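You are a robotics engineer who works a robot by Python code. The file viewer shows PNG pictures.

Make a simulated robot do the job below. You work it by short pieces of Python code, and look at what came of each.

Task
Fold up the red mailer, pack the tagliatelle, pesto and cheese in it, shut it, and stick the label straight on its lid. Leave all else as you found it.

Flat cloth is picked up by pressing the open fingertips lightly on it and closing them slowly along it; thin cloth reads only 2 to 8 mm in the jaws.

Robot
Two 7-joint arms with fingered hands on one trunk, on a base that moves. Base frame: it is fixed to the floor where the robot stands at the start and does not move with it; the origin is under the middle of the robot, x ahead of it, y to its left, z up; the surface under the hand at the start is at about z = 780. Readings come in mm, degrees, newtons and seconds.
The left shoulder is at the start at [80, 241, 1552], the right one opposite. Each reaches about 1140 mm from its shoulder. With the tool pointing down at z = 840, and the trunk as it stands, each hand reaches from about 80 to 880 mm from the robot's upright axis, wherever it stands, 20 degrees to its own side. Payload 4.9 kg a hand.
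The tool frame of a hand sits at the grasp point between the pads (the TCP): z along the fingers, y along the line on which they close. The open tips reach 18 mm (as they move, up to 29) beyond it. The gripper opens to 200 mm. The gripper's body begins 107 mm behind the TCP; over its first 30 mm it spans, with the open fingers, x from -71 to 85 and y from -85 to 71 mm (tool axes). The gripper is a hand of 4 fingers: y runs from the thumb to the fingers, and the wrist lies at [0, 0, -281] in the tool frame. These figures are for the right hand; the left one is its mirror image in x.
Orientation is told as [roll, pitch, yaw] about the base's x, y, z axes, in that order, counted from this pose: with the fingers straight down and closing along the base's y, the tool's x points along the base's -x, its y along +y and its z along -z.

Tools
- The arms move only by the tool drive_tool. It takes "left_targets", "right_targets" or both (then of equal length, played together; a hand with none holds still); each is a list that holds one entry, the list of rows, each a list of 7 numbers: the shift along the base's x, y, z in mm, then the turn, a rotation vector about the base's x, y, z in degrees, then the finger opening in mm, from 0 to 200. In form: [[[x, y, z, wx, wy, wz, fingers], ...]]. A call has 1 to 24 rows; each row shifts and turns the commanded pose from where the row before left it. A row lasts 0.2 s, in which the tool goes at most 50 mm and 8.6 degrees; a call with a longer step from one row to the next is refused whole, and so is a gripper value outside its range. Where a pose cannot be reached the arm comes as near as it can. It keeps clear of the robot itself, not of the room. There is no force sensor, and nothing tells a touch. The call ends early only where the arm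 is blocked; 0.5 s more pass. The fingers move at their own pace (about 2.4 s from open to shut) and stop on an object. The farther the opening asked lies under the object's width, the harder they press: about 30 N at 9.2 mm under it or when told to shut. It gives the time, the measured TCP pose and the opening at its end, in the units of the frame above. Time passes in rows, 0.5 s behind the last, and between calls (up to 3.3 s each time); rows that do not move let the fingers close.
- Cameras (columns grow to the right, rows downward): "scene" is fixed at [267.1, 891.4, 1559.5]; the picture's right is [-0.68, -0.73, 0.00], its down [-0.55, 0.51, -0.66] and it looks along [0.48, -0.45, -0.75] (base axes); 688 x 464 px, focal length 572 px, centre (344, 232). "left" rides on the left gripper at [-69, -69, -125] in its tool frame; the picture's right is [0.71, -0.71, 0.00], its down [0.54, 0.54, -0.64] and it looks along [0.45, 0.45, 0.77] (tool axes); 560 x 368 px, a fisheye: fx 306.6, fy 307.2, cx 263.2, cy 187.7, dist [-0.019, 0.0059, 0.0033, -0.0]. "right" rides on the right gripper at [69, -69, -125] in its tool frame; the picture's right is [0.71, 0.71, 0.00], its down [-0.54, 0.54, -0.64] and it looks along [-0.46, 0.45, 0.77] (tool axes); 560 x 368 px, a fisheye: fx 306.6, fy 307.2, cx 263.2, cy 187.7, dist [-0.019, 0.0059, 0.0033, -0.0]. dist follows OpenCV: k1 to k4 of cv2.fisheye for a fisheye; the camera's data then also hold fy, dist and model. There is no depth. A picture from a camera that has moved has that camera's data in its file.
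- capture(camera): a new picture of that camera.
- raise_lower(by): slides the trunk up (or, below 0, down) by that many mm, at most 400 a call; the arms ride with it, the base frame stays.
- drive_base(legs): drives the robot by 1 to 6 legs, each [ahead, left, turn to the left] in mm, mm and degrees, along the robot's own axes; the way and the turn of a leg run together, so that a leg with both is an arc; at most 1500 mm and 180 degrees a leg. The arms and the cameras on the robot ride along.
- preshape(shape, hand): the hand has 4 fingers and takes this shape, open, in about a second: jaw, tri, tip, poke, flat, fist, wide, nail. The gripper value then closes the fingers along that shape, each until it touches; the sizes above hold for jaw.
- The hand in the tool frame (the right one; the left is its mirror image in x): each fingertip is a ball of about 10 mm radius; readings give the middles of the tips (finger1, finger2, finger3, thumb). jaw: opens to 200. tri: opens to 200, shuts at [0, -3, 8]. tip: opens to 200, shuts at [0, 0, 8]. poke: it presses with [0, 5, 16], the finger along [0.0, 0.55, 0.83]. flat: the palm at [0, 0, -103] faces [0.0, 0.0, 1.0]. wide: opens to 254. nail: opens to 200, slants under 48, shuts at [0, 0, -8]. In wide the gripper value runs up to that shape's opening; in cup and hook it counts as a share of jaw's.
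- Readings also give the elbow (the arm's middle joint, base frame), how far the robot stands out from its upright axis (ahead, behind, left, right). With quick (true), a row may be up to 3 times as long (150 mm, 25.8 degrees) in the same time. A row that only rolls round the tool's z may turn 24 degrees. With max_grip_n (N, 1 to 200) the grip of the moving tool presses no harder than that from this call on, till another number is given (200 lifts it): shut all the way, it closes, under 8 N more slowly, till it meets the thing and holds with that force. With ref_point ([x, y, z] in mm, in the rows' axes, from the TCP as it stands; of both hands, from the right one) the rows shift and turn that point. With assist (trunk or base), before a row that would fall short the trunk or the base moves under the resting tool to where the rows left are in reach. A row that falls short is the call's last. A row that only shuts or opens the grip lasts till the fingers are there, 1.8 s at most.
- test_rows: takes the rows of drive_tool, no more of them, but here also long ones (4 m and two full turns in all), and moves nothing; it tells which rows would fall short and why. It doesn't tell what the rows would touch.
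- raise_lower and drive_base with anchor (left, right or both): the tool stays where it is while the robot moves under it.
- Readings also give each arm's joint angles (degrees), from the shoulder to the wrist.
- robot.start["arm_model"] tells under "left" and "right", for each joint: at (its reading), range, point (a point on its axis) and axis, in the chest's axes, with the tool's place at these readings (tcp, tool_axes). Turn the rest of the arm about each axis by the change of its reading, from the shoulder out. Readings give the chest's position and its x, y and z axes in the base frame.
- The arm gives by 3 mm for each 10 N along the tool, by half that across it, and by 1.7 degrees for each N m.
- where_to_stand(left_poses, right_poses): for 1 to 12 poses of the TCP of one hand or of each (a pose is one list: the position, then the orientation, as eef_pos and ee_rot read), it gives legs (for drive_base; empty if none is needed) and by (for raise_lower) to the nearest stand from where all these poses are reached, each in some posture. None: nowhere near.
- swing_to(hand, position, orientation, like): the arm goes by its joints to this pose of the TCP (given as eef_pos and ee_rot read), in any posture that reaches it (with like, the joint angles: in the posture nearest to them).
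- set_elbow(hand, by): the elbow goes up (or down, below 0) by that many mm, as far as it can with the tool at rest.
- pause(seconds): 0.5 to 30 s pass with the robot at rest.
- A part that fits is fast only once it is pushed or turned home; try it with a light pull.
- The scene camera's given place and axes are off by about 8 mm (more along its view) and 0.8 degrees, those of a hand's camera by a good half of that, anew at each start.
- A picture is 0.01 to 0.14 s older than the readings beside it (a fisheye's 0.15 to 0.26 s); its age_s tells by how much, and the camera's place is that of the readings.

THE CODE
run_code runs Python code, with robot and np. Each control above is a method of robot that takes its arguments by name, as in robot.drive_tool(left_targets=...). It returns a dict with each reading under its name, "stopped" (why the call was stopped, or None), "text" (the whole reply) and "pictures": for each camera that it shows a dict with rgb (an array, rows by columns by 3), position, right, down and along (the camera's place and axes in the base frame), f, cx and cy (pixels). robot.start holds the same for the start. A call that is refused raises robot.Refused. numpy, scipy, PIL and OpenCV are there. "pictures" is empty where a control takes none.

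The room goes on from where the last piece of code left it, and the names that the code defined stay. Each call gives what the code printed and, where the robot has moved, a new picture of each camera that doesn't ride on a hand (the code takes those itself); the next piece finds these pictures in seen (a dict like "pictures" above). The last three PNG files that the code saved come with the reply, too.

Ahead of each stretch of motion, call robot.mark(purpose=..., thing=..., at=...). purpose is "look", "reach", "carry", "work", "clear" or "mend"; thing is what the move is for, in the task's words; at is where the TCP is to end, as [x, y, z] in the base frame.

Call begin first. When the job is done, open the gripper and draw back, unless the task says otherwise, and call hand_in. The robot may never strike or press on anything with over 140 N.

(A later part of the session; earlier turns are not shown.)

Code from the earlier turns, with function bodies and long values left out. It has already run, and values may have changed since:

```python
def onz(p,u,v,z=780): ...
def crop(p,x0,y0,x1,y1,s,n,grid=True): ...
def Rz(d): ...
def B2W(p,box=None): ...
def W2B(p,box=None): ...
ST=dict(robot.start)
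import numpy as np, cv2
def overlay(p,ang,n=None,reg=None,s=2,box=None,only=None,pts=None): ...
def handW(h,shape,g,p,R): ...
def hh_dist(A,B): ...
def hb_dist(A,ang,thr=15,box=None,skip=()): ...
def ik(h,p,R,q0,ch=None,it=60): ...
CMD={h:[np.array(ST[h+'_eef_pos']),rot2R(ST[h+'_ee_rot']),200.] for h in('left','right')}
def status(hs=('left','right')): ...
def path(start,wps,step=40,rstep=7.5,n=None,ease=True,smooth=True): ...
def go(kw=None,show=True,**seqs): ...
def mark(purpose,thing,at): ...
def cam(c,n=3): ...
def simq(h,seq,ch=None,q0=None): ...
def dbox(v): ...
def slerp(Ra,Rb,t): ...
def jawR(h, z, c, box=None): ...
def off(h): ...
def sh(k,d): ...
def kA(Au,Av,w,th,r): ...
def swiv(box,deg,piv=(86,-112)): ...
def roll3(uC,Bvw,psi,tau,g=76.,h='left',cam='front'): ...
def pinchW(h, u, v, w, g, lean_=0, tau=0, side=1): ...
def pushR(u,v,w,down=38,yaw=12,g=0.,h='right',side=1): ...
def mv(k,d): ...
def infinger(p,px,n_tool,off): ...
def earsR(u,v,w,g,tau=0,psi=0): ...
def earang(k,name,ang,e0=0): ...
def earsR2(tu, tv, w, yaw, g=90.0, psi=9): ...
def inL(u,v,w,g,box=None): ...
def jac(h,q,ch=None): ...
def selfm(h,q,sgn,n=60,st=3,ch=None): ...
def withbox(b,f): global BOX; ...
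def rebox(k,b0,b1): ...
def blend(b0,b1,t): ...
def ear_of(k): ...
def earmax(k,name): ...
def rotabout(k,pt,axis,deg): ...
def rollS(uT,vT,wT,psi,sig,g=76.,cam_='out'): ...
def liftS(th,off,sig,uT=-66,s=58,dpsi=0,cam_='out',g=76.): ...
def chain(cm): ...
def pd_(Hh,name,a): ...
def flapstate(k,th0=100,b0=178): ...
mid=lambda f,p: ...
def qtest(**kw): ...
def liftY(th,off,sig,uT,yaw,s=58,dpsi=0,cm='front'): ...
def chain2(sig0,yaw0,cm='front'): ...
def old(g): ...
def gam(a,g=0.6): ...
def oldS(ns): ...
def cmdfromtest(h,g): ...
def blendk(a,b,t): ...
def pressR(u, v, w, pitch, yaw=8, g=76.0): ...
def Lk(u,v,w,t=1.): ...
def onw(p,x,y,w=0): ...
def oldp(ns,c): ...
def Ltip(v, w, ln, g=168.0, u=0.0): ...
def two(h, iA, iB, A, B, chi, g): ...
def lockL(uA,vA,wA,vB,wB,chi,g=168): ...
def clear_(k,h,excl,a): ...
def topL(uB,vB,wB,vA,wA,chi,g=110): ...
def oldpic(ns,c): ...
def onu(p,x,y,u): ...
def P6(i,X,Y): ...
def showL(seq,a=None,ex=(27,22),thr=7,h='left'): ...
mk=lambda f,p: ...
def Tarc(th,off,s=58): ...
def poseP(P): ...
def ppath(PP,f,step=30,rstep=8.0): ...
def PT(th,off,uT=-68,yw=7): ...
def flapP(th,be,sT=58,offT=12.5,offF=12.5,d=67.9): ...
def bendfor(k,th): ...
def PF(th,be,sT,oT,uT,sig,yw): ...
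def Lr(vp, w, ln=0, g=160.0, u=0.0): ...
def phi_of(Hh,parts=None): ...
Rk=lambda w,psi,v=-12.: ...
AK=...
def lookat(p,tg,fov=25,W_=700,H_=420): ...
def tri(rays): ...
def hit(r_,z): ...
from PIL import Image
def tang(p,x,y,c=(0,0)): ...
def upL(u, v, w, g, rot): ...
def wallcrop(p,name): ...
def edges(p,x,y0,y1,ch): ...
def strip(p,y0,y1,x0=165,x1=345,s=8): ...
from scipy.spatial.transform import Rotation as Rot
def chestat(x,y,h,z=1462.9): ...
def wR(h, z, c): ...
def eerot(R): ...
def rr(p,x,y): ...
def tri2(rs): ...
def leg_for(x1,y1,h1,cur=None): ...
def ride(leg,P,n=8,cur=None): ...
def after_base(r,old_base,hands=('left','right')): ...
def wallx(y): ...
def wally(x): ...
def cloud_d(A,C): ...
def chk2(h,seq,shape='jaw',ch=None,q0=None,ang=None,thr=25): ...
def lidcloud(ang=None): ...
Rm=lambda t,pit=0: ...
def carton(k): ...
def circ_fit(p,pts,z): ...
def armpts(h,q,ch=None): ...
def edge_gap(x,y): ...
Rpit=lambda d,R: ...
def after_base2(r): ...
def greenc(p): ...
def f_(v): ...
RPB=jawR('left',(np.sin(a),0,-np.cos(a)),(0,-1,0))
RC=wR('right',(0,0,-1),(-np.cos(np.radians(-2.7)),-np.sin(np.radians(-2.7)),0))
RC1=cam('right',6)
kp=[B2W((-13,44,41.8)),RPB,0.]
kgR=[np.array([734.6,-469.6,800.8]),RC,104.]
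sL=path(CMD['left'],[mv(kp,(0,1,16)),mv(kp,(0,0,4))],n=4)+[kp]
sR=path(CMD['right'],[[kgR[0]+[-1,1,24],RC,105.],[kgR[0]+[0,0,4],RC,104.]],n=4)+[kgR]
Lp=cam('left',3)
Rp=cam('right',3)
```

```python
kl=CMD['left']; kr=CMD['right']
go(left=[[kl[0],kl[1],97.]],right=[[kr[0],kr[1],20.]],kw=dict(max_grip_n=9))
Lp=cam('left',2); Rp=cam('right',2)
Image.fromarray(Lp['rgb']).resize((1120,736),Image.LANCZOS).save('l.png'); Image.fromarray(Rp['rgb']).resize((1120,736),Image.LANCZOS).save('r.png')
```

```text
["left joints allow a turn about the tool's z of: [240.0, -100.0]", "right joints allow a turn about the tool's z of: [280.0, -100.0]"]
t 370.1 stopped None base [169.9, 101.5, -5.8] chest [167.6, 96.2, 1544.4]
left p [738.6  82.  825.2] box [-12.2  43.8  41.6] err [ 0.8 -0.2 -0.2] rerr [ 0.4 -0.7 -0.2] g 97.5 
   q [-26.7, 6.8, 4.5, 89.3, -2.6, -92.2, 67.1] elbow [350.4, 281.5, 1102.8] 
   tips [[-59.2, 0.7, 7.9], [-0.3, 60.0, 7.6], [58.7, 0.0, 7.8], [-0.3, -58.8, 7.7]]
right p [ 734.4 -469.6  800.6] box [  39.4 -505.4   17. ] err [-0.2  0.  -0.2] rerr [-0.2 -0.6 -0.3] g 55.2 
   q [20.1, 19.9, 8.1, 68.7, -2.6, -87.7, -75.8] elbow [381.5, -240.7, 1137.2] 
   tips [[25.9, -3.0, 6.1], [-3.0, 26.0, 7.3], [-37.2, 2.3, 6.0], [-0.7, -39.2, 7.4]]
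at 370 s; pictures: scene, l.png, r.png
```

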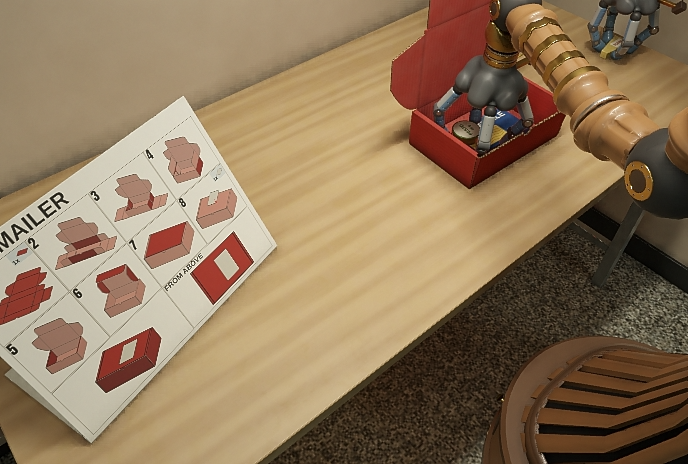

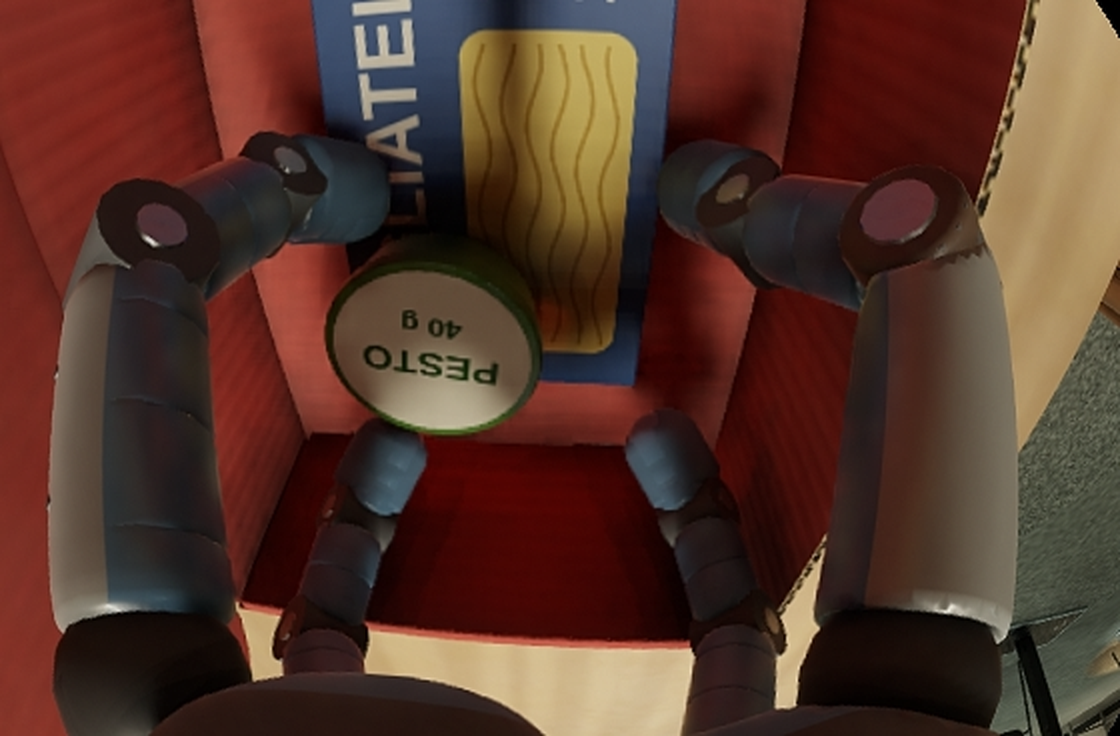

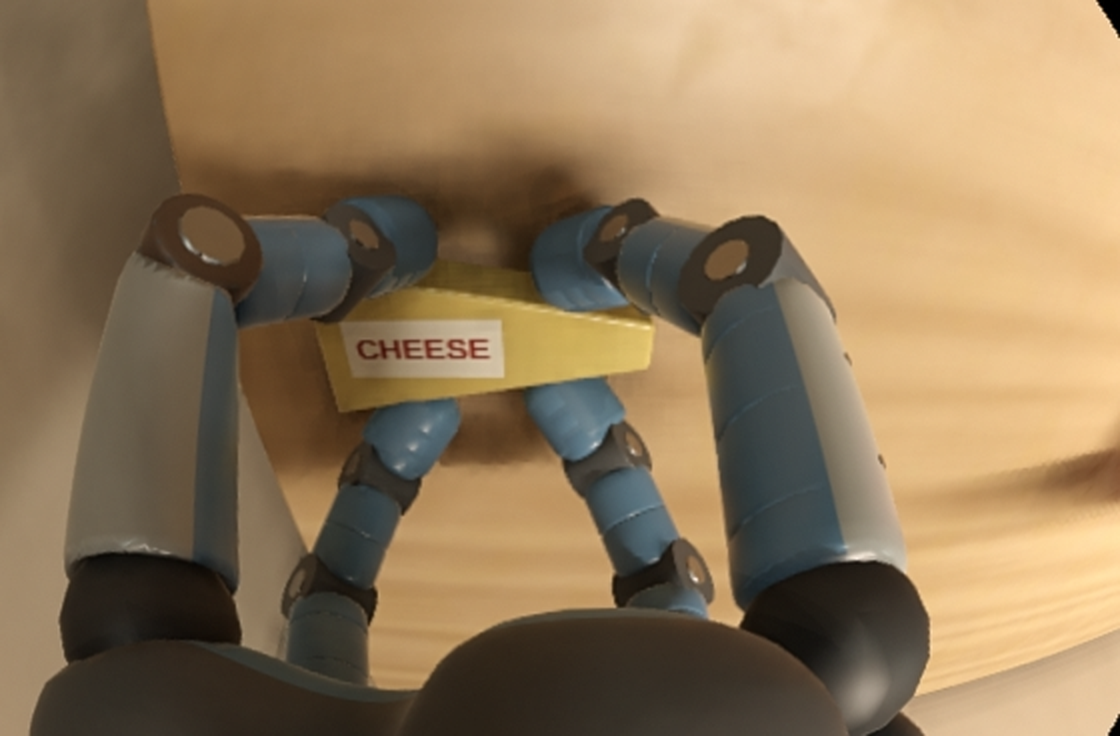

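```python
def sideR(h,pitch,yaw=0.):
    s=1 if h=='left' else -1; p,y=np.radians(pitch),np.radians(yaw)
    z=np.array([np.sin(y)*np.cos(p),-s*np.cos(y)*np.cos(p),-np.sin(p)]); c=np.array([np.sin(y)*np.sin(p),-s*np.cos(y)*np.sin(p),np.cos(p)])
    return jawR(h,z,c)
def grv(h,R,P,g=0.):
    # pose with the middle of the two camera-side tips of the shut hand at box point P
    mx=1 if h=='right' else -1; return [B2W(P)-R@np.array([mx*6.75,-6.75,6.3]),R,g]
RS_L=sideR('left',22); kpreL=grv('left',RS_L,(86,232,203))
k=CMD['left']
W_=[mv(k,(0,0,40)),[B2W((-20,62,122)),RPB,90.],[B2W((-34,135,160)),slerp(RPB,RS_L,0.25),60.],[B2W((-30,205,190)),slerp(RPB,RS_L,0.55),30.],[B2W((15,250,200)),slerp(RPB,RS_L,0.85),8.],kpreL]
sL=path(k,W_,step=40,rstep=7)
RCB=jawR('right',(0,0,-1),(-1,0,0)); kr=CMD['right']; GR_=20.
WR=[[kr[0]+[0,1,18],RC,GR_],[kr[0]+[-2,25,75],RC,GR_],[np.array([722,-330,925.]),slerp(RC,RCB,0.5),GR_],[B2W((-16,-170,138)),RCB,GR_],[B2W((-10,-62,116)),RCB,GR_],[B2W((-5,-44,88)),RCB,GR_]]
sR=path(kr,WR,step=42,rstep=7)
print(len(sL),len(sR))
n=max(len(sL),len(sR)); sL=path(k,W_,n=n); sR=path(kr,WR,n=n)
chk2('left',sL,thr=22); chk2('right',[[a[0],a[1],60.] for a in sR],thr=22)
for a,b in zip(sL,sR): print(round(hh_dist(handW('left','jaw',a[2],a[0],a[1]),handW('right','jaw',60,b[0],b[1]))[0]),end=' ')
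print(qtest(left=sL,right=sR))
```

```text
14 15
0 [738.  82. 843.] 97 q [-26, 8, 5, 90, -2, -95, 67, 0] card h/a 406 468 lid a 70 wall 422 523 tab 41 {'F': (9.7, 31), 'eFL': (21.2, 21), 'sL': (14.8, 21), 'iL': (13.8, 21)}
1 [737.  84. 875.] 95 q [-26, 8, 5, 94, -2, -99, 67, 0] card h/a 411 476 lid a 71 wall 423 525 tab 74 {'F': (20.1, 22), 'sL': (21.4, 21), 'iL': (21.1, 21)}
2 [733. 100. 905.] 90 q [-26, 7, 5, 100, -2, -103, 65, 0] card h/a 403 471 lid a 79 wall 430 541 tab 103 {}
3 [730. 124. 922.] 79 q [-23, 5, 8, 105, 5, -105, 61, 0] card h/a 380 440 lid a 83 wall 434 581 tab 117 {}
4 [727. 154. 935.] 68 q [-19, 3, 12, 108, 12, -106, 56, 0] card h/a 352 402 lid a 93 wall 437 628 tab 128 {}
5 [726. 181. 946.] 58 q [-16, 2, 15, 109, 19, -108, 52, 0] card h/a 327 368 lid a 112 wall 439 672 tab 138 {}
6 [728. 205. 957.] 48 q [-12, 3, 19, 109, 26, -110, 48, 0] card h/a 302 332 lid a 132 wall 437 714 tab 148 {}
7 [732. 226. 967.] 39 q [-9, 4, 22, 107, 32, -112, 45, 0] card h/a 275 295 lid a 144 wall 433 754 tab 157 {}
8 [737. 244. 974.] 30 q [-6, 6, 24, 103, 37, -114, 42, 0] card h/a 249 259 lid a 155 wall 428 779 tab 165 {}
9 [746. 261. 978.] 23 q [10, 8, 11, 98, 44, -115, 40, 0] card h/a 219 223 lid a 166 wall 419 782 tab 170 {}
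10 [762. 276. 982.] 17 q [23, 11, 1, 92, 51, -115, 39, 0] card h/a 181 185 lid a 176 wall 404 782 tab 175 {}
11 [781. 284. 984.] 10 q [24, 15, 1, 83, 56, -115, 37, 0] card h/a 143 147 lid a 181 wall 384 782 tab 178 {}
12 [806. 283. 983.] 5 q [24, 19, 2, 75, 59, -114, 35, 0] card h/a 107 111 lid a 178 wall 358 782 tab 177 {}
13 [841. 274. 981.] 1 q [23, 24, 2, 63, 62, -111, 32, 0] card h/a 65 69 lid a 169 wall 322 782 tab 175 {}
14 [856. 269. 980.] 0 q [23, 27, 2, 57, 63, -110, 30, 0] card h/a 48 52 lid a 165 wall 306 782 tab 174 {}
0 [ 735. -468.  820.] 60 q [20, 21, 8, 70, -3, -90, -76, 0] card h/a 950 899 lid a 259 wall 381 20 tab 21 {}
1 [ 734. -455.  860.] 60 q [19, 19, 8, 77, -3, -96, -75, 0] card h/a 942 895 lid a 262 wall 383 33 tab 61 {}
2 [ 731. -433.  887.] 60 q [17, 18, 7, 83, -2, -101, -73, 0] card h/a 924 888 lid a 246 wall 386 55 tab 87 {}
3 [ 728. -398.  907.] 60 q [15, 16, 6, 89, -2, -105, -69, 0] card h/a 894 878 lid a 220 wall 392 90 tab 108 {}
4 [ 724. -357.  922.] 60 q [12, 13, 5, 94, -1, -107, -64, 0] card h/a 857 863 lid a 190 wall 399 130 tab 122 {}
5 [ 721. -318.  925.] 60 q [9, 11, 4, 97, -1, -108, -60, 0] card h/a 820 848 lid a 161 wall 404 169 tab 126 {}
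6 [ 719. -280.  925.] 60 q [6, 10, 3, 99, -1, -109, -55, 0] card h/a 782 832 lid a 134 wall 410 208 tab 125 {}
7 [ 717. -240.  924.] 60 q [3, 8, 1, 101, 0, -109, -50, 0] card h/a 744 795 lid a 112 wall 415 247 tab 125 {}
8 [ 715. -200.  924.] 60 q [0, 7, -1, 102, 0, -109, -45, 0] card h/a 705 757 lid a 97 wall 419 287 tab 124 {}
9 [ 713. -160.  923.] 60 q [-3, 7, -3, 102, 0, -109, -40, 0] card h/a 666 719 lid a 90 wall 423 299 tab 123 {}
10 [ 713. -121.  921.] 60 q [-6, 7, -4, 102, 1, -109, -35, 0] card h/a 628 682 lid a 74 wall 426 299 tab 122 {}
11 [718. -78. 916.] 60 q [-8, 8, -6, 100, 1, -108, -30, 0] card h/a 586 640 lid a 64 wall 424 299 tab 117 {}
12 [726. -40. 907.] 60 q [-11, 10, -8, 97, 1, -106, -26, 0] card h/a 545 600 lid a 59 wall 419 299 tab 107 {}
13 [734. -13. 887.] 60 q [-13, 11, -9, 92, 2, -103, -23, 0] card h/a 515 568 lid a 52 wall 413 299 tab 88 {'lid': (19.1, 50)}
14 [737.  -6. 872.] 60 q [-14, 11, -10, 90, 2, -101, -22, 0] card h/a 504 556 lid a 48 wall 410 299 tab 72 {'lid': (16.4, 50)}
357 344 339 344 350 357 362 360 344 326 306 275 239 213 206 OK
at 370 s; pictures: scene
```

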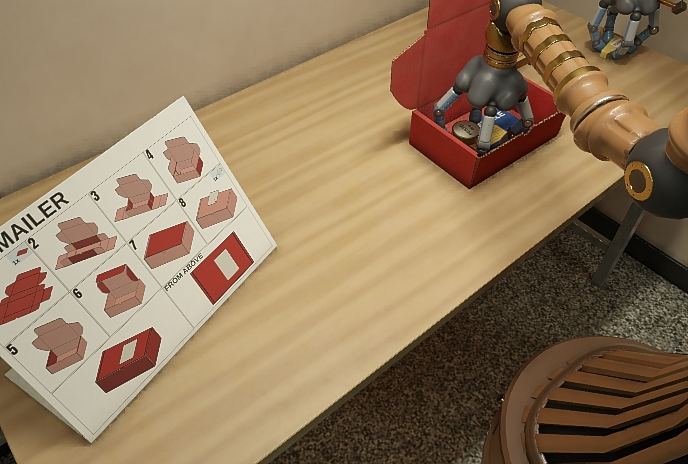

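```python
def lidpt(s,n,v,phi):
    a=np.radians(phi); return np.array([86-s*np.sin(a)-n*np.cos(a),v,83+s*np.cos(a)-n*np.sin(a)])
def rollv(R,deg):  # turn with the lid (about the box's v axis, top going to the front)
    return Rot.from_rotvec(np.radians(-deg)*dbox((0,1,0))).as_matrix()@R
for pitch in (22,28):
  for rollf in (0,0.5,1):
    out=[]
    for h,sg,q0 in (('left',1,[23,27,2,57,63,-110,30]),('right',-1,[23,27,-2,57,-63,-110,-120])):
        R=sideR(h,pitch); sq=[grv(h,R,lidpt(120,0,sg*232,0)),grv(h,R,lidpt(120,50,sg*178,0)),grv(h,R,lidpt(120,70,sg*135,0)),grv(h,R,lidpt(120,46,sg*128,0))]+[grv(h,rollv(R,rollf*p),lidpt(120,46,sg*128,p)) for p in (18,36,52)]
        q=np.array(q0,float); o=[]
        for kk in sq:
            q,e=ik(h,kk[0],kk[1],q); o.append((int(q[0]),int(q[2]),int(q[5]),int(q[6]),round(e)))
        print(pitch,rollf,h,o)
```

```text
22 0 left [(22, 2, -110, 30, 0), (19, 2, -109, 36, 0), (16, 1, -106, 39, 0), (15, 1, -105, 39, 0), (16, 1, -105, 37, 0), (16, 1, -104, 33, 0), (17, 1, -103, 29, 0)]
22 0 right [(-4, 122, -112, -20, 0), (-14, 127, -115, -28, 0), (-20, 130, -114, -30, 0), (-19, 129, -112, -27, 0), (-20, 131, -113, -31, 0), (-21, 132, -112, -33, 0), (-20, 133, -111, -34, 0)]
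22 0.5 left [(22, 2, -110, 30, 0), (19, 2, -109, 36, 0), (16, 1, -106, 39, 0), (15, 1, -105, 39, 0), (16, 1, -102, 29, 0), (17, 2, -99, 17, 0), (17, 2, -96, 5, 0)]
22 0.5 right [(-4, 122, -112, -20, 0), (-14, 127, -115, -28, 0), (-20, 130, -114, -30, 0), (-19, 129, -112, -27, 0), (-21, 131, -113, -40, 0), (-22, 134, -114, -51, 0), (-22, 135, -113, -59, 0)]
22 1 left [(22, 2, -110, 30, 0), (19, 2, -109, 36, 0), (16, 1, -106, 39, 0), (15, 1, -105, 39, 0), (16, 1, -100, 21, 0), (17, 2, -94, 0, 0), (18, 3, -90, -22, 0)]
22 1 right [(-4, 122, -112, -20, 0), (-14, 127, -115, -28, 0), (-20, 130, -114, -30, 0), (-19, 129, -112, -27, 0), (-22, 132, -114, -48, 0), (-21, 137, -115, -69, 0), (-18, 141, -115, -86, 0)]
28 0 left [(22, 0, -109, 33, 0), (19, 0, -109, 39, 0), (16, 0, -106, 42, 0), (15, 0, -104, 42, 0), (16, 0, -105, 40, 0), (17, 0, -104, 36, 0), (17, 0, -102, 32, 0)]
28 0 right [(-9, 119, -111, -21, 0), (-19, 123, -113, -27, 0), (-25, 126, -113, -29, 0), (-24, 126, -111, -26, 0), (-25, 127, -112, -30, 0), (-26, 129, -111, -32, 0), (-25, 131, -109, -33, 0)]
28 0.5 left [(22, 0, -109, 33, 0), (19, 0, -109, 39, 0), (16, 0, -106, 42, 0), (15, 0, -104, 42, 0), (17, 0, -101, 32, 0), (17, 0, -97, 20, 0), (18, 0, -93, 8, 0)]
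28 0.5 right [(-9, 119, -111, -21, 0), (-19, 123, -113, -27, 0), (-25, 126, -113, -29, 0), (-24, 126, -111, -26, 0), (-26, 128, -112, -38, 0), (-27, 132, -112, -49, 0), (-27, 134, -111, -58, 0)]
28 1 left [(22, 0, -109, 33, 0), (19, 0, -109, 39, 0), (16, 0, -106, 42, 0), (15, 0, -104, 42, 0), (17, 0, -98, 24, 0), (18, 1, -90, 2, 0), (19, 1, -85, -19, 0)]
28 1 right [(-9, 119, -111, -21, 0), (-19, 123, -113, -27, 0), (-25, 126, -113, -29, 0), (-24, 126, -111, -26, 0), (-27, 130, -112, -47, 0), (-28, 134, -115, -65, 0), (-24, 140, -115, -84, 0)]
at 370 s; pictures: none, as the robot has not moved
```

```python
qb=np.array([-14,11,-10,90,2,-101,-22.]); kb=sR[-1]
def topR(pitch,camdir):   # right hand pointing down, leaning so the fingers point back by pitch
    a=np.radians(pitch); z=np.array([np.sin(a),0,-np.cos(a)])
    return jawR('right',z,{'front':(-np.cos(a),0,-np.sin(a)),'left':(0,1,0),'right':(0,-1,0),'back':(np.cos(a),0,np.sin(a))}[camdir])
for cd in ('front','left'):
    Rk_=topR(25,cd); k1=[B2W((86,-20,345)),Rk_,0.]; k2=[B2W((15,-20,230)),topR(35,cd),0.]
    R=sideR('right',22); fl=[grv('right',R,lidpt(120,0,-232,0)),grv('right',R,lidpt(120,50,-178,0)),grv('right',R,lidpt(120,46,-128,0)),grv('right',R,lidpt(120,46,-128,52))]
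    q=qb.copy(); prev=kb
    for kk in [[B2W((-10,-40,250)),slerp(kb[1],Rk_,0.7),0],k1,k2,[B2W((0,-150,300)),slerp(k2[1],R,0.4),0]]+fl:
        for t in (0.25,0.5,0.75,1): 
            b=blendk(prev,kk,t); q,e=ik('right',b[0],b[1],q)
        prev=kk; print(cd,W2B(kk[0]).round(),q.round(),round(e,1))
```

```text
front [-10. -40. 250.] [ -15.    7.  -12.  117.   -7. -108.  -21.] 0.0
front [ 86. -20. 345.] [ -15.   20.  -12.  112.   -7. -109.  -22.] 0.0
front [ 15. -20. 230.] [-16.  -1. -15. 117. -17. -86. -17.] 0.0
front [  -0. -150.  300.] [  37.   14.  -41.  119.   32. -115.   10.] 0.2
front [  86. -241.  197.] [  34.   28.  -19.   57.   74. -104.   32.] 0.0
front [  36. -187.  197.] [  35.   18.  -20.   73.   73. -105.   38.] 0.0
front [  40. -137.  197.] [  31.   16.  -21.   75.   73. -101.   41.] 0.2
front [ -37. -137.  114.] [  36.    7.  -20.   74.   68. -101.   31.] 0.0
left [-10. -40. 250.] [ -18.    6.   -6.  118.   -3. -106.   40.] 0.1
left [ 86. -20. 345.] [ -21.   20.   -5.  112.  -10. -109.   66.] 0.0
left [ 15. -20. 230.] [-24.  -1.  -8. 117. -17. -86.  73.] 0.0
left [  -0. -150.  300.] [  -6.    2.   11.  125.   30. -104.   53.] 0.1
left [  86. -241.  197.] [  12.   29.   20.   57.   53. -114.   27.] 0.0
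left [  36. -187.  197.] [   5.   18.   22.   73.   59. -114.   34.] 0.0
left [  40. -137.  197.] [   0.   16.   21.   75.   61. -109.   37.] 0.2
left [ -37. -137.  114.] [   0.    7.   21.   74.   61. -106.   29.] 0.0
at 370 s; pictures: none, as the robot has not moved
```

```python
kpreL=grv('left',RS_L,(80,226,203))
W_[-1]=kpreL; W_[-2]=[B2W((15,243,200)),slerp(RPB,RS_L,0.85),8.]
sL=path(CMD['left'],W_,n=15); sR=path(CMD['right'],WR,n=15)
t_=qtest(left=sL,right=sR); print(t_)
mark('carry','cheese',B2W((-4,-44,39)))
if t_=='OK':
    go(left=sL[:2],right=sR[:2],show=False)
    print(ST['right_gripper_width'],ST['right_fingertips'])
    if ST['right_gripper_width']>48: go(left=sL[2:],right=sR[2:])
Lp=cam('left',4); Rp=cam('right',4)
overlay(Lp,AK,'l.png',(0,0,560,368),2); overlay(Rp,AK,'r.png',(0,0,560,368),2)
```

```text
OK
["left joints allow a turn about the tool's z of: [240.0, -110.0]", "right joints allow a turn about the tool's z of: [290.0, -100.0]"]
55.8 [[25.2, -1.8, 6.5], [-3.0, 26.0, 7.3], [-37.2, 2.3, 6.0], [-0.7, -39.2, 7.4]]
["left joints allow a turn about the tool's z of: [200.0, -140.0]", "right joints allow a turn about the tool's z of: [200.0, -150.0]"]
t 375.8 stopped None base [169.9, 101.5, -5.8] chest [169.9, 98.8, 1542.4]
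left p [850.7 262.7 978.9] box [ 81.1 235.  195.3] err [ 1.  -0.6 -1.2] rerr [ 0.4 -0.2  0.5] g 0.0 
   q [20.8, 24.3, 4.9, 62.7, 62.5, -111.0, 31.9] elbow [481.6, 388.1, 1153.6] 
   tips [[-10.0, 1.5, 10.1], [-0.8, 10.9, 9.7], [10.2, 1.3, 9.7], [0.2, -8.1, 9.2]]
right p [736.   -7.6 871.5] box [ -5.7 -45.6  87.9] err [-0.9 -1.5 -0.1] rerr [-0.  -0.4 -0.5] g 55.8 
   q [-12.7, 10.4, -10.5, 91.4, 1.7, -101.0, -21.5] elbow [338.1, -128.3, 1111.8] 
   tips [[25.2, -1.8, 6.5], [-3.0, 26.0, 7.3], [-39.0, 2.2, 6.4], [-0.7, -39.2, 7.4]]
at 376 s; pictures: scene, l.png, r.png
```

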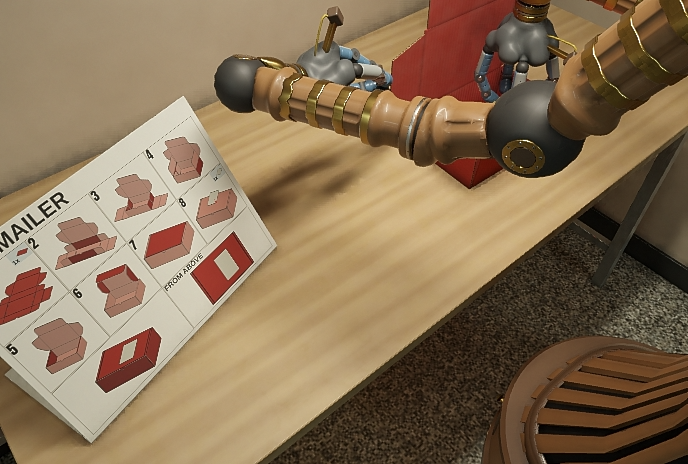

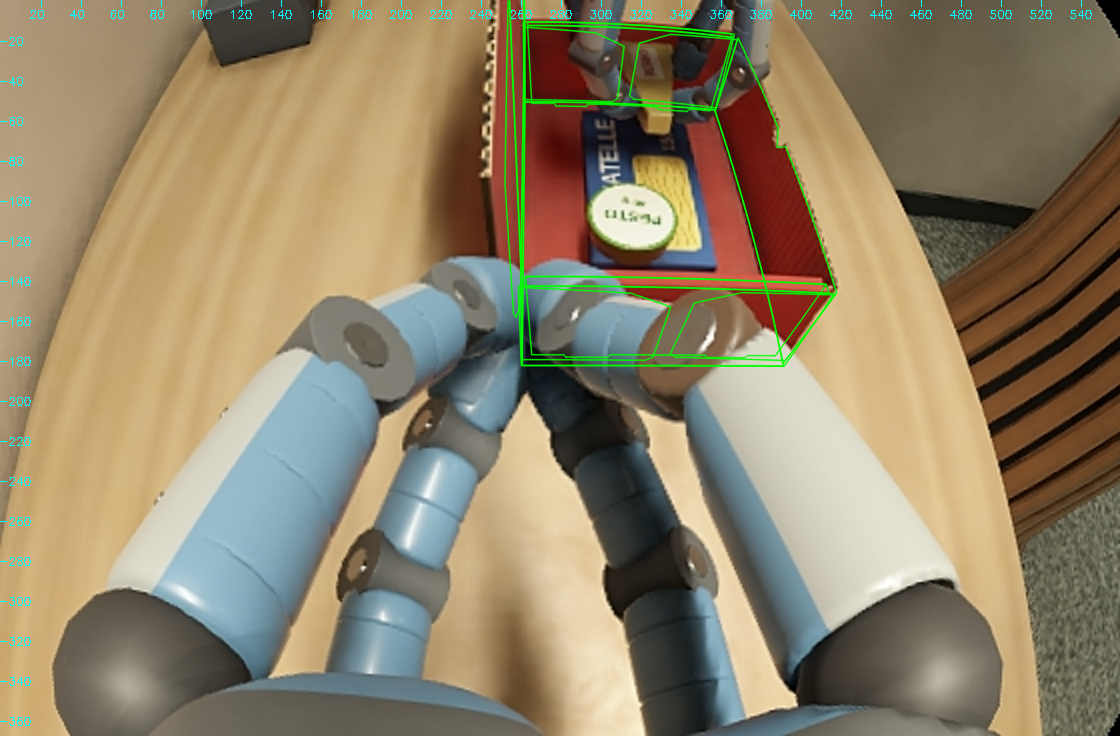

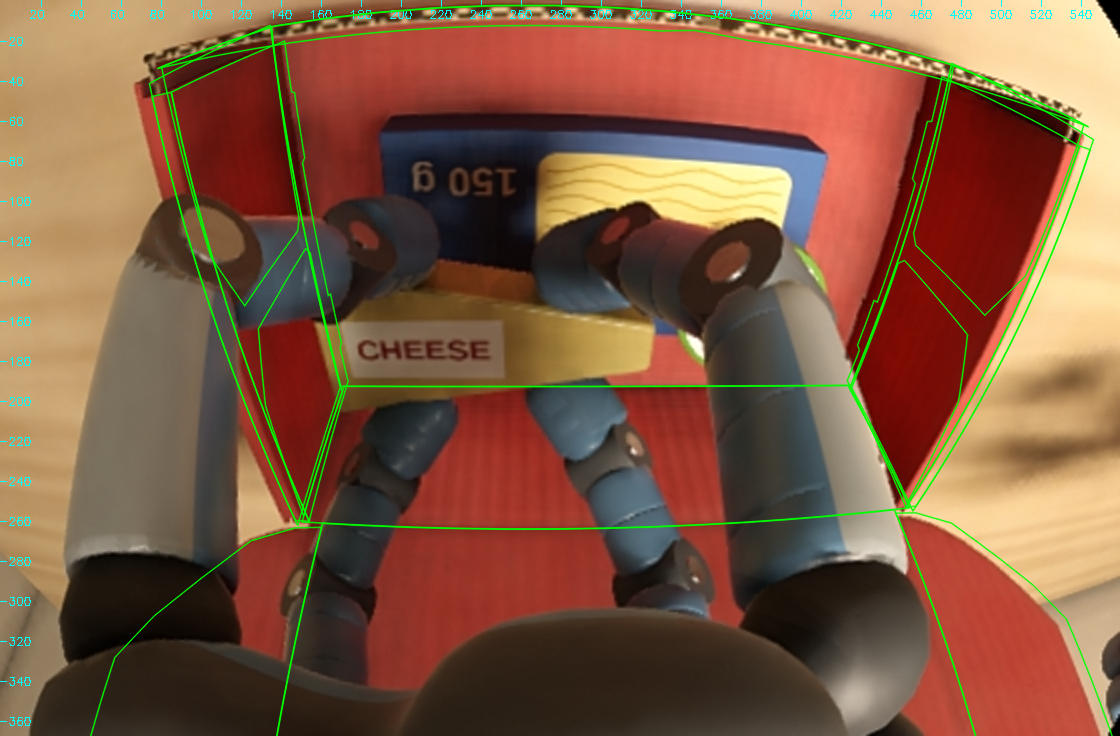

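```python
kp=[B2W((-3,-39,39.3)),RCB,GR_]
sR=path(CMD['right'],[mv(kp,(0,-1,16)),mv(kp,(0,0,4))],n=4)+[kp]
print([hb_dist(handW('right','jaw',86,k[0],k[1]),AK,16) for k in sR[-1:]]); print(qtest(right=sR))
go(right=sR)
Rp=cam('right',2); Image.fromarray(Rp['rgb']).resize((1120,736),Image.LANCZOS).save('r0.png')
go(right=[[kp[0],kp[1],84.]],show=False); status(('right',))
Rp=cam('right',3); Image.fromarray(Rp['rgb']).resize((1120,736),Image.LANCZOS).save('r.png')
Lp=cam('left',6); crop(Lp,220,0,430,160,6,'l.png')
```

```text
[{'lid': (13.9, 50)}]
OK
["right joints allow a turn about the tool's z of: [200.0, -150.0]"]
t 377.0 stopped None base [169.9, 101.5, -5.8] chest [169.8, 99.0, 1542.5]
left p [850.5 262.8 978.9] box [ 80.9 235.  195.3] err [ 0.8 -0.5 -1.2] rerr [ 0.4 -0.2  0.5] g 0.0 
   q [20.8, 24.3, 5.0, 62.7, 62.5, -111.0, 31.9] elbow [482.6, 388.4, 1152.7] 
   tips [[-10.0, 1.5, 10.1], [-0.8, 10.9, 9.7], [10.2, 1.3, 9.7], [0.2, -8.1, 9.2]]
right p [741.3  -2.4 823.6] box [ -1.  -39.8  40. ] err [ 2.  -1.   0.7] rerr [-0.2 -0.4 -0.4] g 55.9 
   q [-13.2, 10.8, -10.8, 84.3, 1.7, -94.4, -21.0] elbow [339.5, -128.0, 1113.1] 
   tips [[25.2, -1.8, 6.5], [-3.0, 26.0, 7.3], [-39.0, 2.2, 6.4], [-0.3, -38.7, 6.7]]
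["right joints allow a turn about the tool's z of: [200.0, -150.0]"]
t 378.5 stopped None base [169.9, 101.5, -5.9] chest [169.5, 99.0, 1542.5]
right p [741.4  -3.5 823.9] box [ -0.7 -40.9  40.3] err [ 2.1 -2.1  1. ] rerr [-0.2 -0.4 -0.4] g 92.0 
   q [-13.1, 10.9, -10.7, 84.3, 1.7, -94.4, -21.1] elbow [339.5, -128.0, 1113.1] 
   tips [[52.7, 0.3, 8.1], [-0.6, 55.3, 7.9], [-52.8, -0.7, 8.9], [-0.2, -57.1, 8.3]]
at 379 s; pictures: scene, r0.png, r.png, l.png
```

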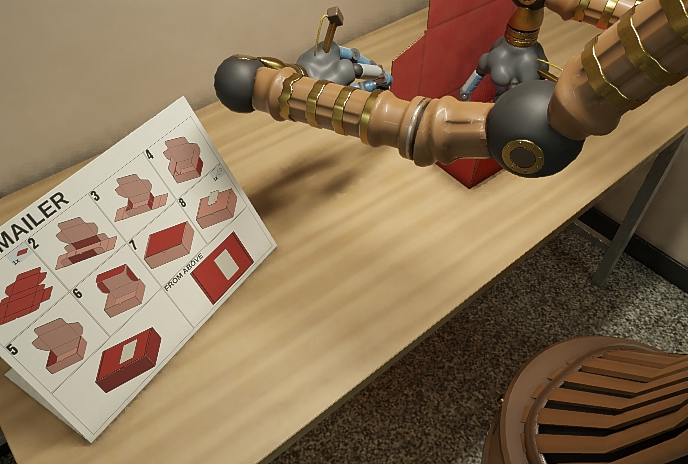

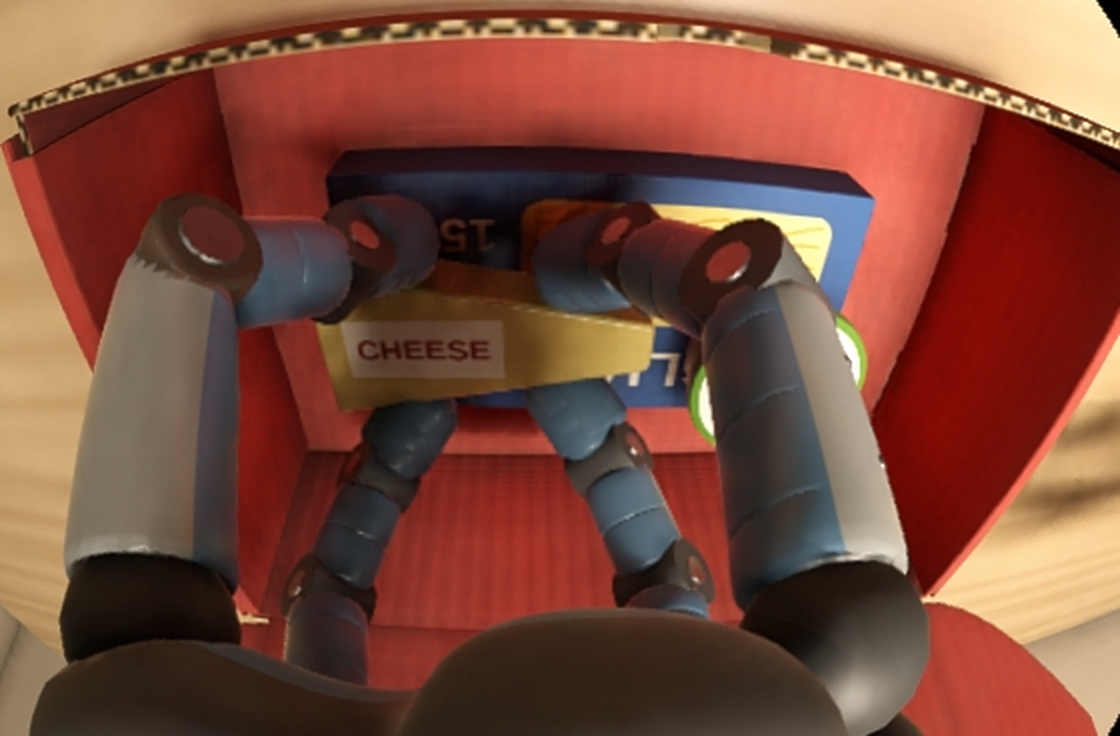

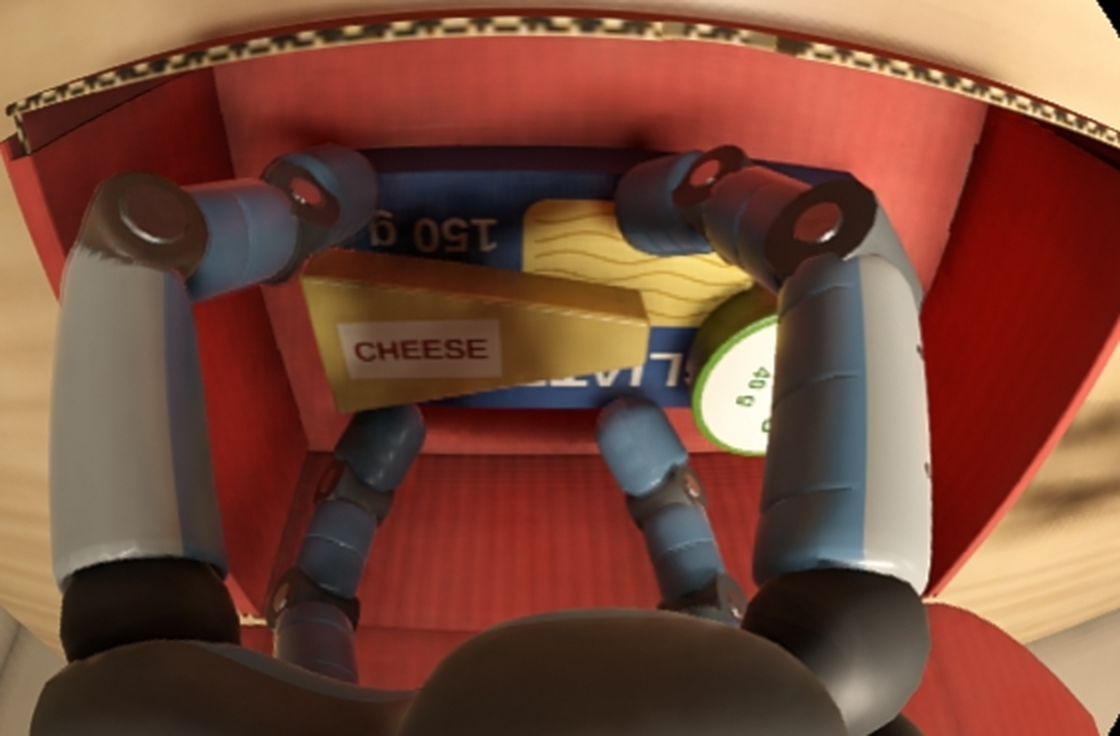

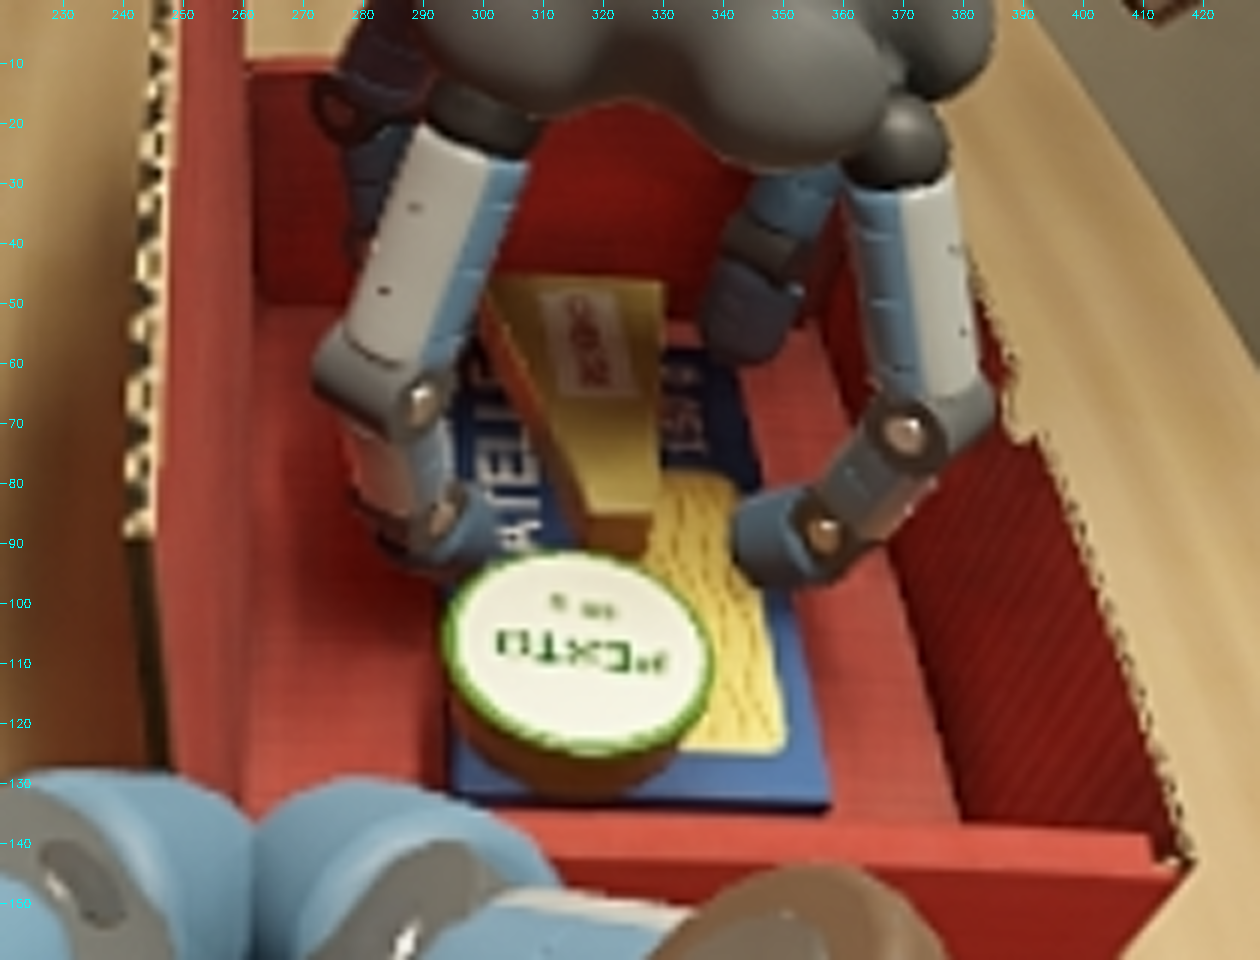

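```python
Rp=cam('right',6); Lp=cam('left',6); S=cam('scene',6)
print('R',[W2B(onz(Rp,x/2,y/2,783.6)).round(1).tolist() for x,y in [(213,68),(307,451),(988,108)]],[W2B(onz(Rp,x/2,y/2,783.6+84)).round(1).tolist() for x,y in [(2,145),(55,300),(935,595),(1040,445)]])
print('L',[W2B(onz(Lp,x,y,783.6+84)).round(1).tolist() for x,y in [(315,141.5),(410,145),(262,9),(418,143.5)]])
def tuckR(pitch):
    a=np.radians(pitch); return jawR('right',(np.sin(a),0,-np.cos(a)),(0,1,0))
def ctr(R,P,g): return [B2W(P)-R@np.array([0,0,8.5]),R,float(g)]
k=CMD['right']; RT=tuckR(22)
kpreT=ctr(RT,(88,-25,358),40)
W_=[mv(k,(-3,0,45)),[B2W((-22,-38,135)),slerp(RCB,RT,0.08),70.],[B2W((-30,-34,205)),slerp(RCB,RT,0.4),55.],[B2W((-18,-30,285)),slerp(RCB,RT,0.72),42.],[B2W((25,-27,350)),slerp(RCB,RT,0.93),40.],kpreT]
sR=path(k,W_,step=42,rstep=8); chk2('right',sR,thr=25); print(qtest(right=sR))
print([round(hh_dist(handW('left','jaw',0,*CMD['left'][:2]),handW('right','jaw',b[2],b[0],b[1]))[0]) for b in sR])
```

```text
R [[-77.7, -126.2, 0.0], [84.8, -129.0, 0.0], [-76.2, 121.7, 0.0]] [[-86.9, -131.8, 84.0], [-51.2, -133.3, 84.0], [81.6, 124.3, 84.0], [-3.2, 116.8, 84.0]]
L [[29.1, 130.8, 84.0], [-78.4, 131.2, 84.0], [84.7, -136.0, 84.0], [-89.6, 128.6, 84.0]]
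0 [739.  -1. 844.] 84 q [-13, 11, -11, 86, 2, -97, -22, 0] card h/a 490 545 lid a 44 wall 409 302 tab 44 {'F': (24.1, 1), 'lid': (14.9, 50), 'sR': (23.1, 21), 'iR': (22.3, 21)}
1 [732.  -0. 885.] 80 q [-13, 11, -10, 93, 2, -103, -19, 0] card h/a 501 557 lid a 56 wall 417 302 tab 85 {'lid': (22.7, 50)}
2 [720.   2. 921.] 70 q [-14, 9, -10, 100, 2, -107, -13, 0] card h/a 513 571 lid a 75 wall 431 302 tab 120 {}
3 [717.   3. 943.] 66 q [-14, 8, -9, 104, 3, -108, -6, 0] card h/a 514 581 lid a 85 wall 432 302 tab 141 {}
4 [714.   5. 960.] 62 q [-15, 7, -9, 107, 2, -108, 2, 0] card h/a 515 589 lid a 94 wall 433 302 tab 157 {}
5 [713.   6. 977.] 58 q [-15, 7, -8, 110, 2, -109, 10, 0] card h/a 517 596 lid a 103 wall 435 302 tab 172 {}
6 [713.   7. 995.] 54 q [-16, 6, -8, 113, 1, -109, 17, 0] card h/a 521 603 lid a 113 wall 437 302 tab 190 {}
7 [ 715.    8. 1016.] 50 q [-17, 7, -8, 116, 1, -110, 25, 0] card h/a 525 610 lid a 124 wall 439 302 tab 210 {}
8 [ 718.    9. 1037.] 47 q [-17, 7, -7, 118, -1, -111, 33, 0] card h/a 530 615 lid a 135 wall 440 302 tab 230 {}
9 [ 723.    9. 1059.] 43 q [-18, 8, -7, 120, -2, -113, 40, 0] card h/a 536 620 lid a 147 wall 440 302 tab 252 {}
10 [ 731.    9. 1084.] 42 q [-19, 10, -7, 122, -4, -114, 48, 0] card h/a 543 625 lid a 161 wall 439 302 tab 277 {}
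11 [ 748.    9. 1114.] 41 q [-52, 15, 29, 122, -13, -115, 46, 0] card h/a 549 627 lid a 172 wall 429 302 tab 307 {}
12 [ 771.    8. 1135.] 40 q [-51, 19, 30, 120, -17, -115, 50, 0] card h/a 543 624 lid a 177 wall 410 302 tab 328 {}
13 [ 809.    5. 1147.] 40 q [-50, 24, 30, 115, -20, -113, 51, 0] card h/a 531 615 lid a 169 wall 375 302 tab 340 {}
14 [ 828.    4. 1149.] 40 q [-49, 26, 30, 112, -21, -112, 51, 0] card h/a 526 611 lid a 165 wall 355 302 tab 343 {'tuck': (20.0, 37)}
OK
[193, 196, 201, 210, 218, 215, 213, 214, 216, 221, 230, 242, 254, 251, 249]
at 379 s; pictures: scene
```

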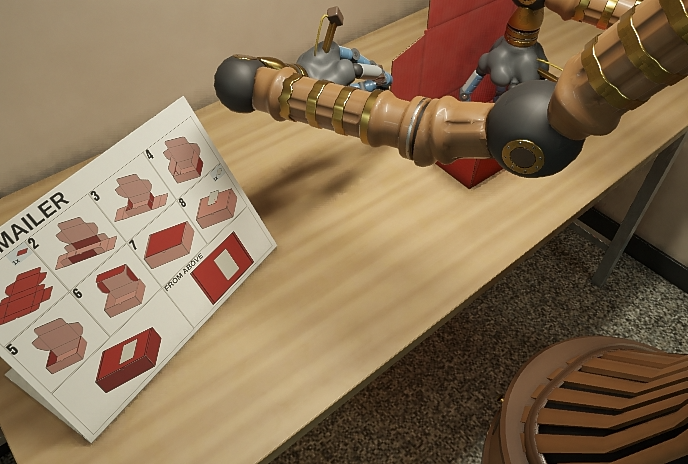

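```python
c_=B2W((0,-2.4,0)); BOX=np.array([c_[0],c_[1],783.6,-5.8])
def yp(yw,pitch): return rollv(Rz(-yw)@jawR('right',(0,0,-1),(-1,0,0)),pitch)
RT=tuckR(28); print(np.abs(yp(90,28)-RT).max())
kpreT=ctr(RT,(86,-22,360),42)
W_=[mv(k,(-3,0,45)),[B2W((-20,-36,135)),yp(5,5),70.],[B2W((-16,-32,205)),yp(32,17),55.],[B2W((0,-28,285)),yp(62,27),44.],[B2W((35,-25,350)),yp(83,30),42.],kpreT]
sR=path(k,W_,step=42,rstep=8); chk2('right',sR,thr=25); t_=qtest(right=sR); print(t_)
if t_=='OK' and max(abs(q[5]) for q in simq('right',sR))<114:
    mark('reach','red mailer, tuck flap',kpreT[0])
    go(right=sR)
    Rp=cam('right',4); overlay(Rp,AK,'r.png',(0,0,560,368),2); Image.fromarray(Rp['rgb']).resize((1120,736),Image.LANCZOS).save('r0.png')
```

```text
2.220446049250313e-16
0 [739.  -1. 842.] 84 q [-13, 11, -11, 86, 2, -97, -22, 0] card h/a 490 544 lid a 44 wall 409 302 tab 43 {'F': (23.8, 1), 'lid': (14.8, 50), 'iR': (24.3, 21)}
1 [733.  -1. 882.] 80 q [-13, 10, -11, 93, 2, -102, -20, 0] card h/a 499 555 lid a 58 wall 417 302 tab 81 {'lid': (23.4, 50)}
2 [722.   1. 918.] 70 q [-14, 8, -11, 101, -1, -104, -16, 0] card h/a 512 569 lid a 83 wall 434 302 tab 116 {}
3 [723.   2. 940.] 66 q [-14, 7, -11, 105, -2, -104, -9, 0] card h/a 514 577 lid a 92 wall 433 302 tab 136 {}
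4 [724.   3. 957.] 62 q [-15, 6, -11, 109, -3, -104, -2, 0] card h/a 514 583 lid a 100 wall 432 302 tab 151 {}
5 [725.   4. 972.] 59 q [-16, 5, -11, 111, -5, -103, 5, 0] card h/a 514 587 lid a 109 wall 432 302 tab 164 {}
6 [727.   5. 989.] 55 q [-16, 4, -11, 114, -7, -103, 12, 0] card h/a 515 591 lid a 118 wall 433 302 tab 179 {}
7 [ 729.    5. 1007.] 52 q [-17, 4, -11, 116, -8, -103, 19, 0] card h/a 518 598 lid a 127 wall 433 302 tab 196 {}
8 [ 732.    6. 1025.] 50 q [-17, 4, -11, 119, -9, -103, 25, 0] card h/a 521 603 lid a 135 wall 433 302 tab 213 {}
9 [ 736.    7. 1044.] 47 q [-18, 4, -11, 120, -10, -103, 32, 0] card h/a 525 608 lid a 144 wall 433 302 tab 232 {}
10 [ 742.    7. 1064.] 45 q [-18, 5, -11, 122, -12, -103, 39, 0] card h/a 531 612 lid a 154 wall 432 302 tab 251 {}
11 [ 749.    7. 1086.] 43 q [-19, 6, -11, 123, -12, -105, 46, 0] card h/a 537 617 lid a 162 wall 428 302 tab 274 {}
12 [ 760.    7. 1110.] 43 q [-19, 9, -10, 124, -12, -107, 53, 0] card h/a 545 621 lid a 171 wall 421 302 tab 299 {}
13 [ 776.    6. 1132.] 42 q [-20, 12, -9, 123, -12, -108, 59, 0] card h/a 541 622 lid a 176 wall 408 302 tab 321 {}
14 [ 808.    5. 1146.] 42 q [-19, 17, -8, 119, -11, -109, 64, 0] card h/a 532 616 lid a 170 wall 379 302 tab 337 {}
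15 [ 825.    5. 1151.] 42 q [-19, 19, -7, 116, -10, -110, 66, 0] card h/a 528 612 lid a 166 wall 360 302 tab 342 {'tuck': (20.9, 37)}
OK
["right joints allow a turn about the tool's z of: [110.0, -340.0]"]
t 382.7 stopped None base [169.8, 101.5, -5.9] chest [169.4, 99.1, 1542.5]
left p [849.1 264.4 980. ] box [ 79.3 238.9 196.4] err [-0.6  1.1 -0.1] rerr [ 0.4 -0.2  0.5] g 0.0 
   q [20.8, 24.2, 5.0, 62.9, 62.5, -111.1, 31.9] elbow [478.2, 387.4, 1150.7] 
   tips [[-10.0, 1.5, 10.1], [-0.8, 10.9, 9.7], [10.2, 1.3, 9.7], [0.2, -8.1, 9.2]]
right p [ 824.5    4.5 1151.2] box [ 81.1 -22.2 367.6] err [-0.9 -0.1  0.1] rerr [-0.3 -0.1 -0.8] g 41.0 
   q [-19.8, 19.0, -7.3, 116.9, -11.1, -110.0, 66.4] elbow [394.6, -99.3, 1131.4] 
   tips [[31.3, 0.0, 8.2], [-0.2, 29.8, 7.7], [-29.8, 1.1, 8.3], [0.1, -31.0, 8.6]]
at 383 s; pictures: scene, r.png, r0.png
```

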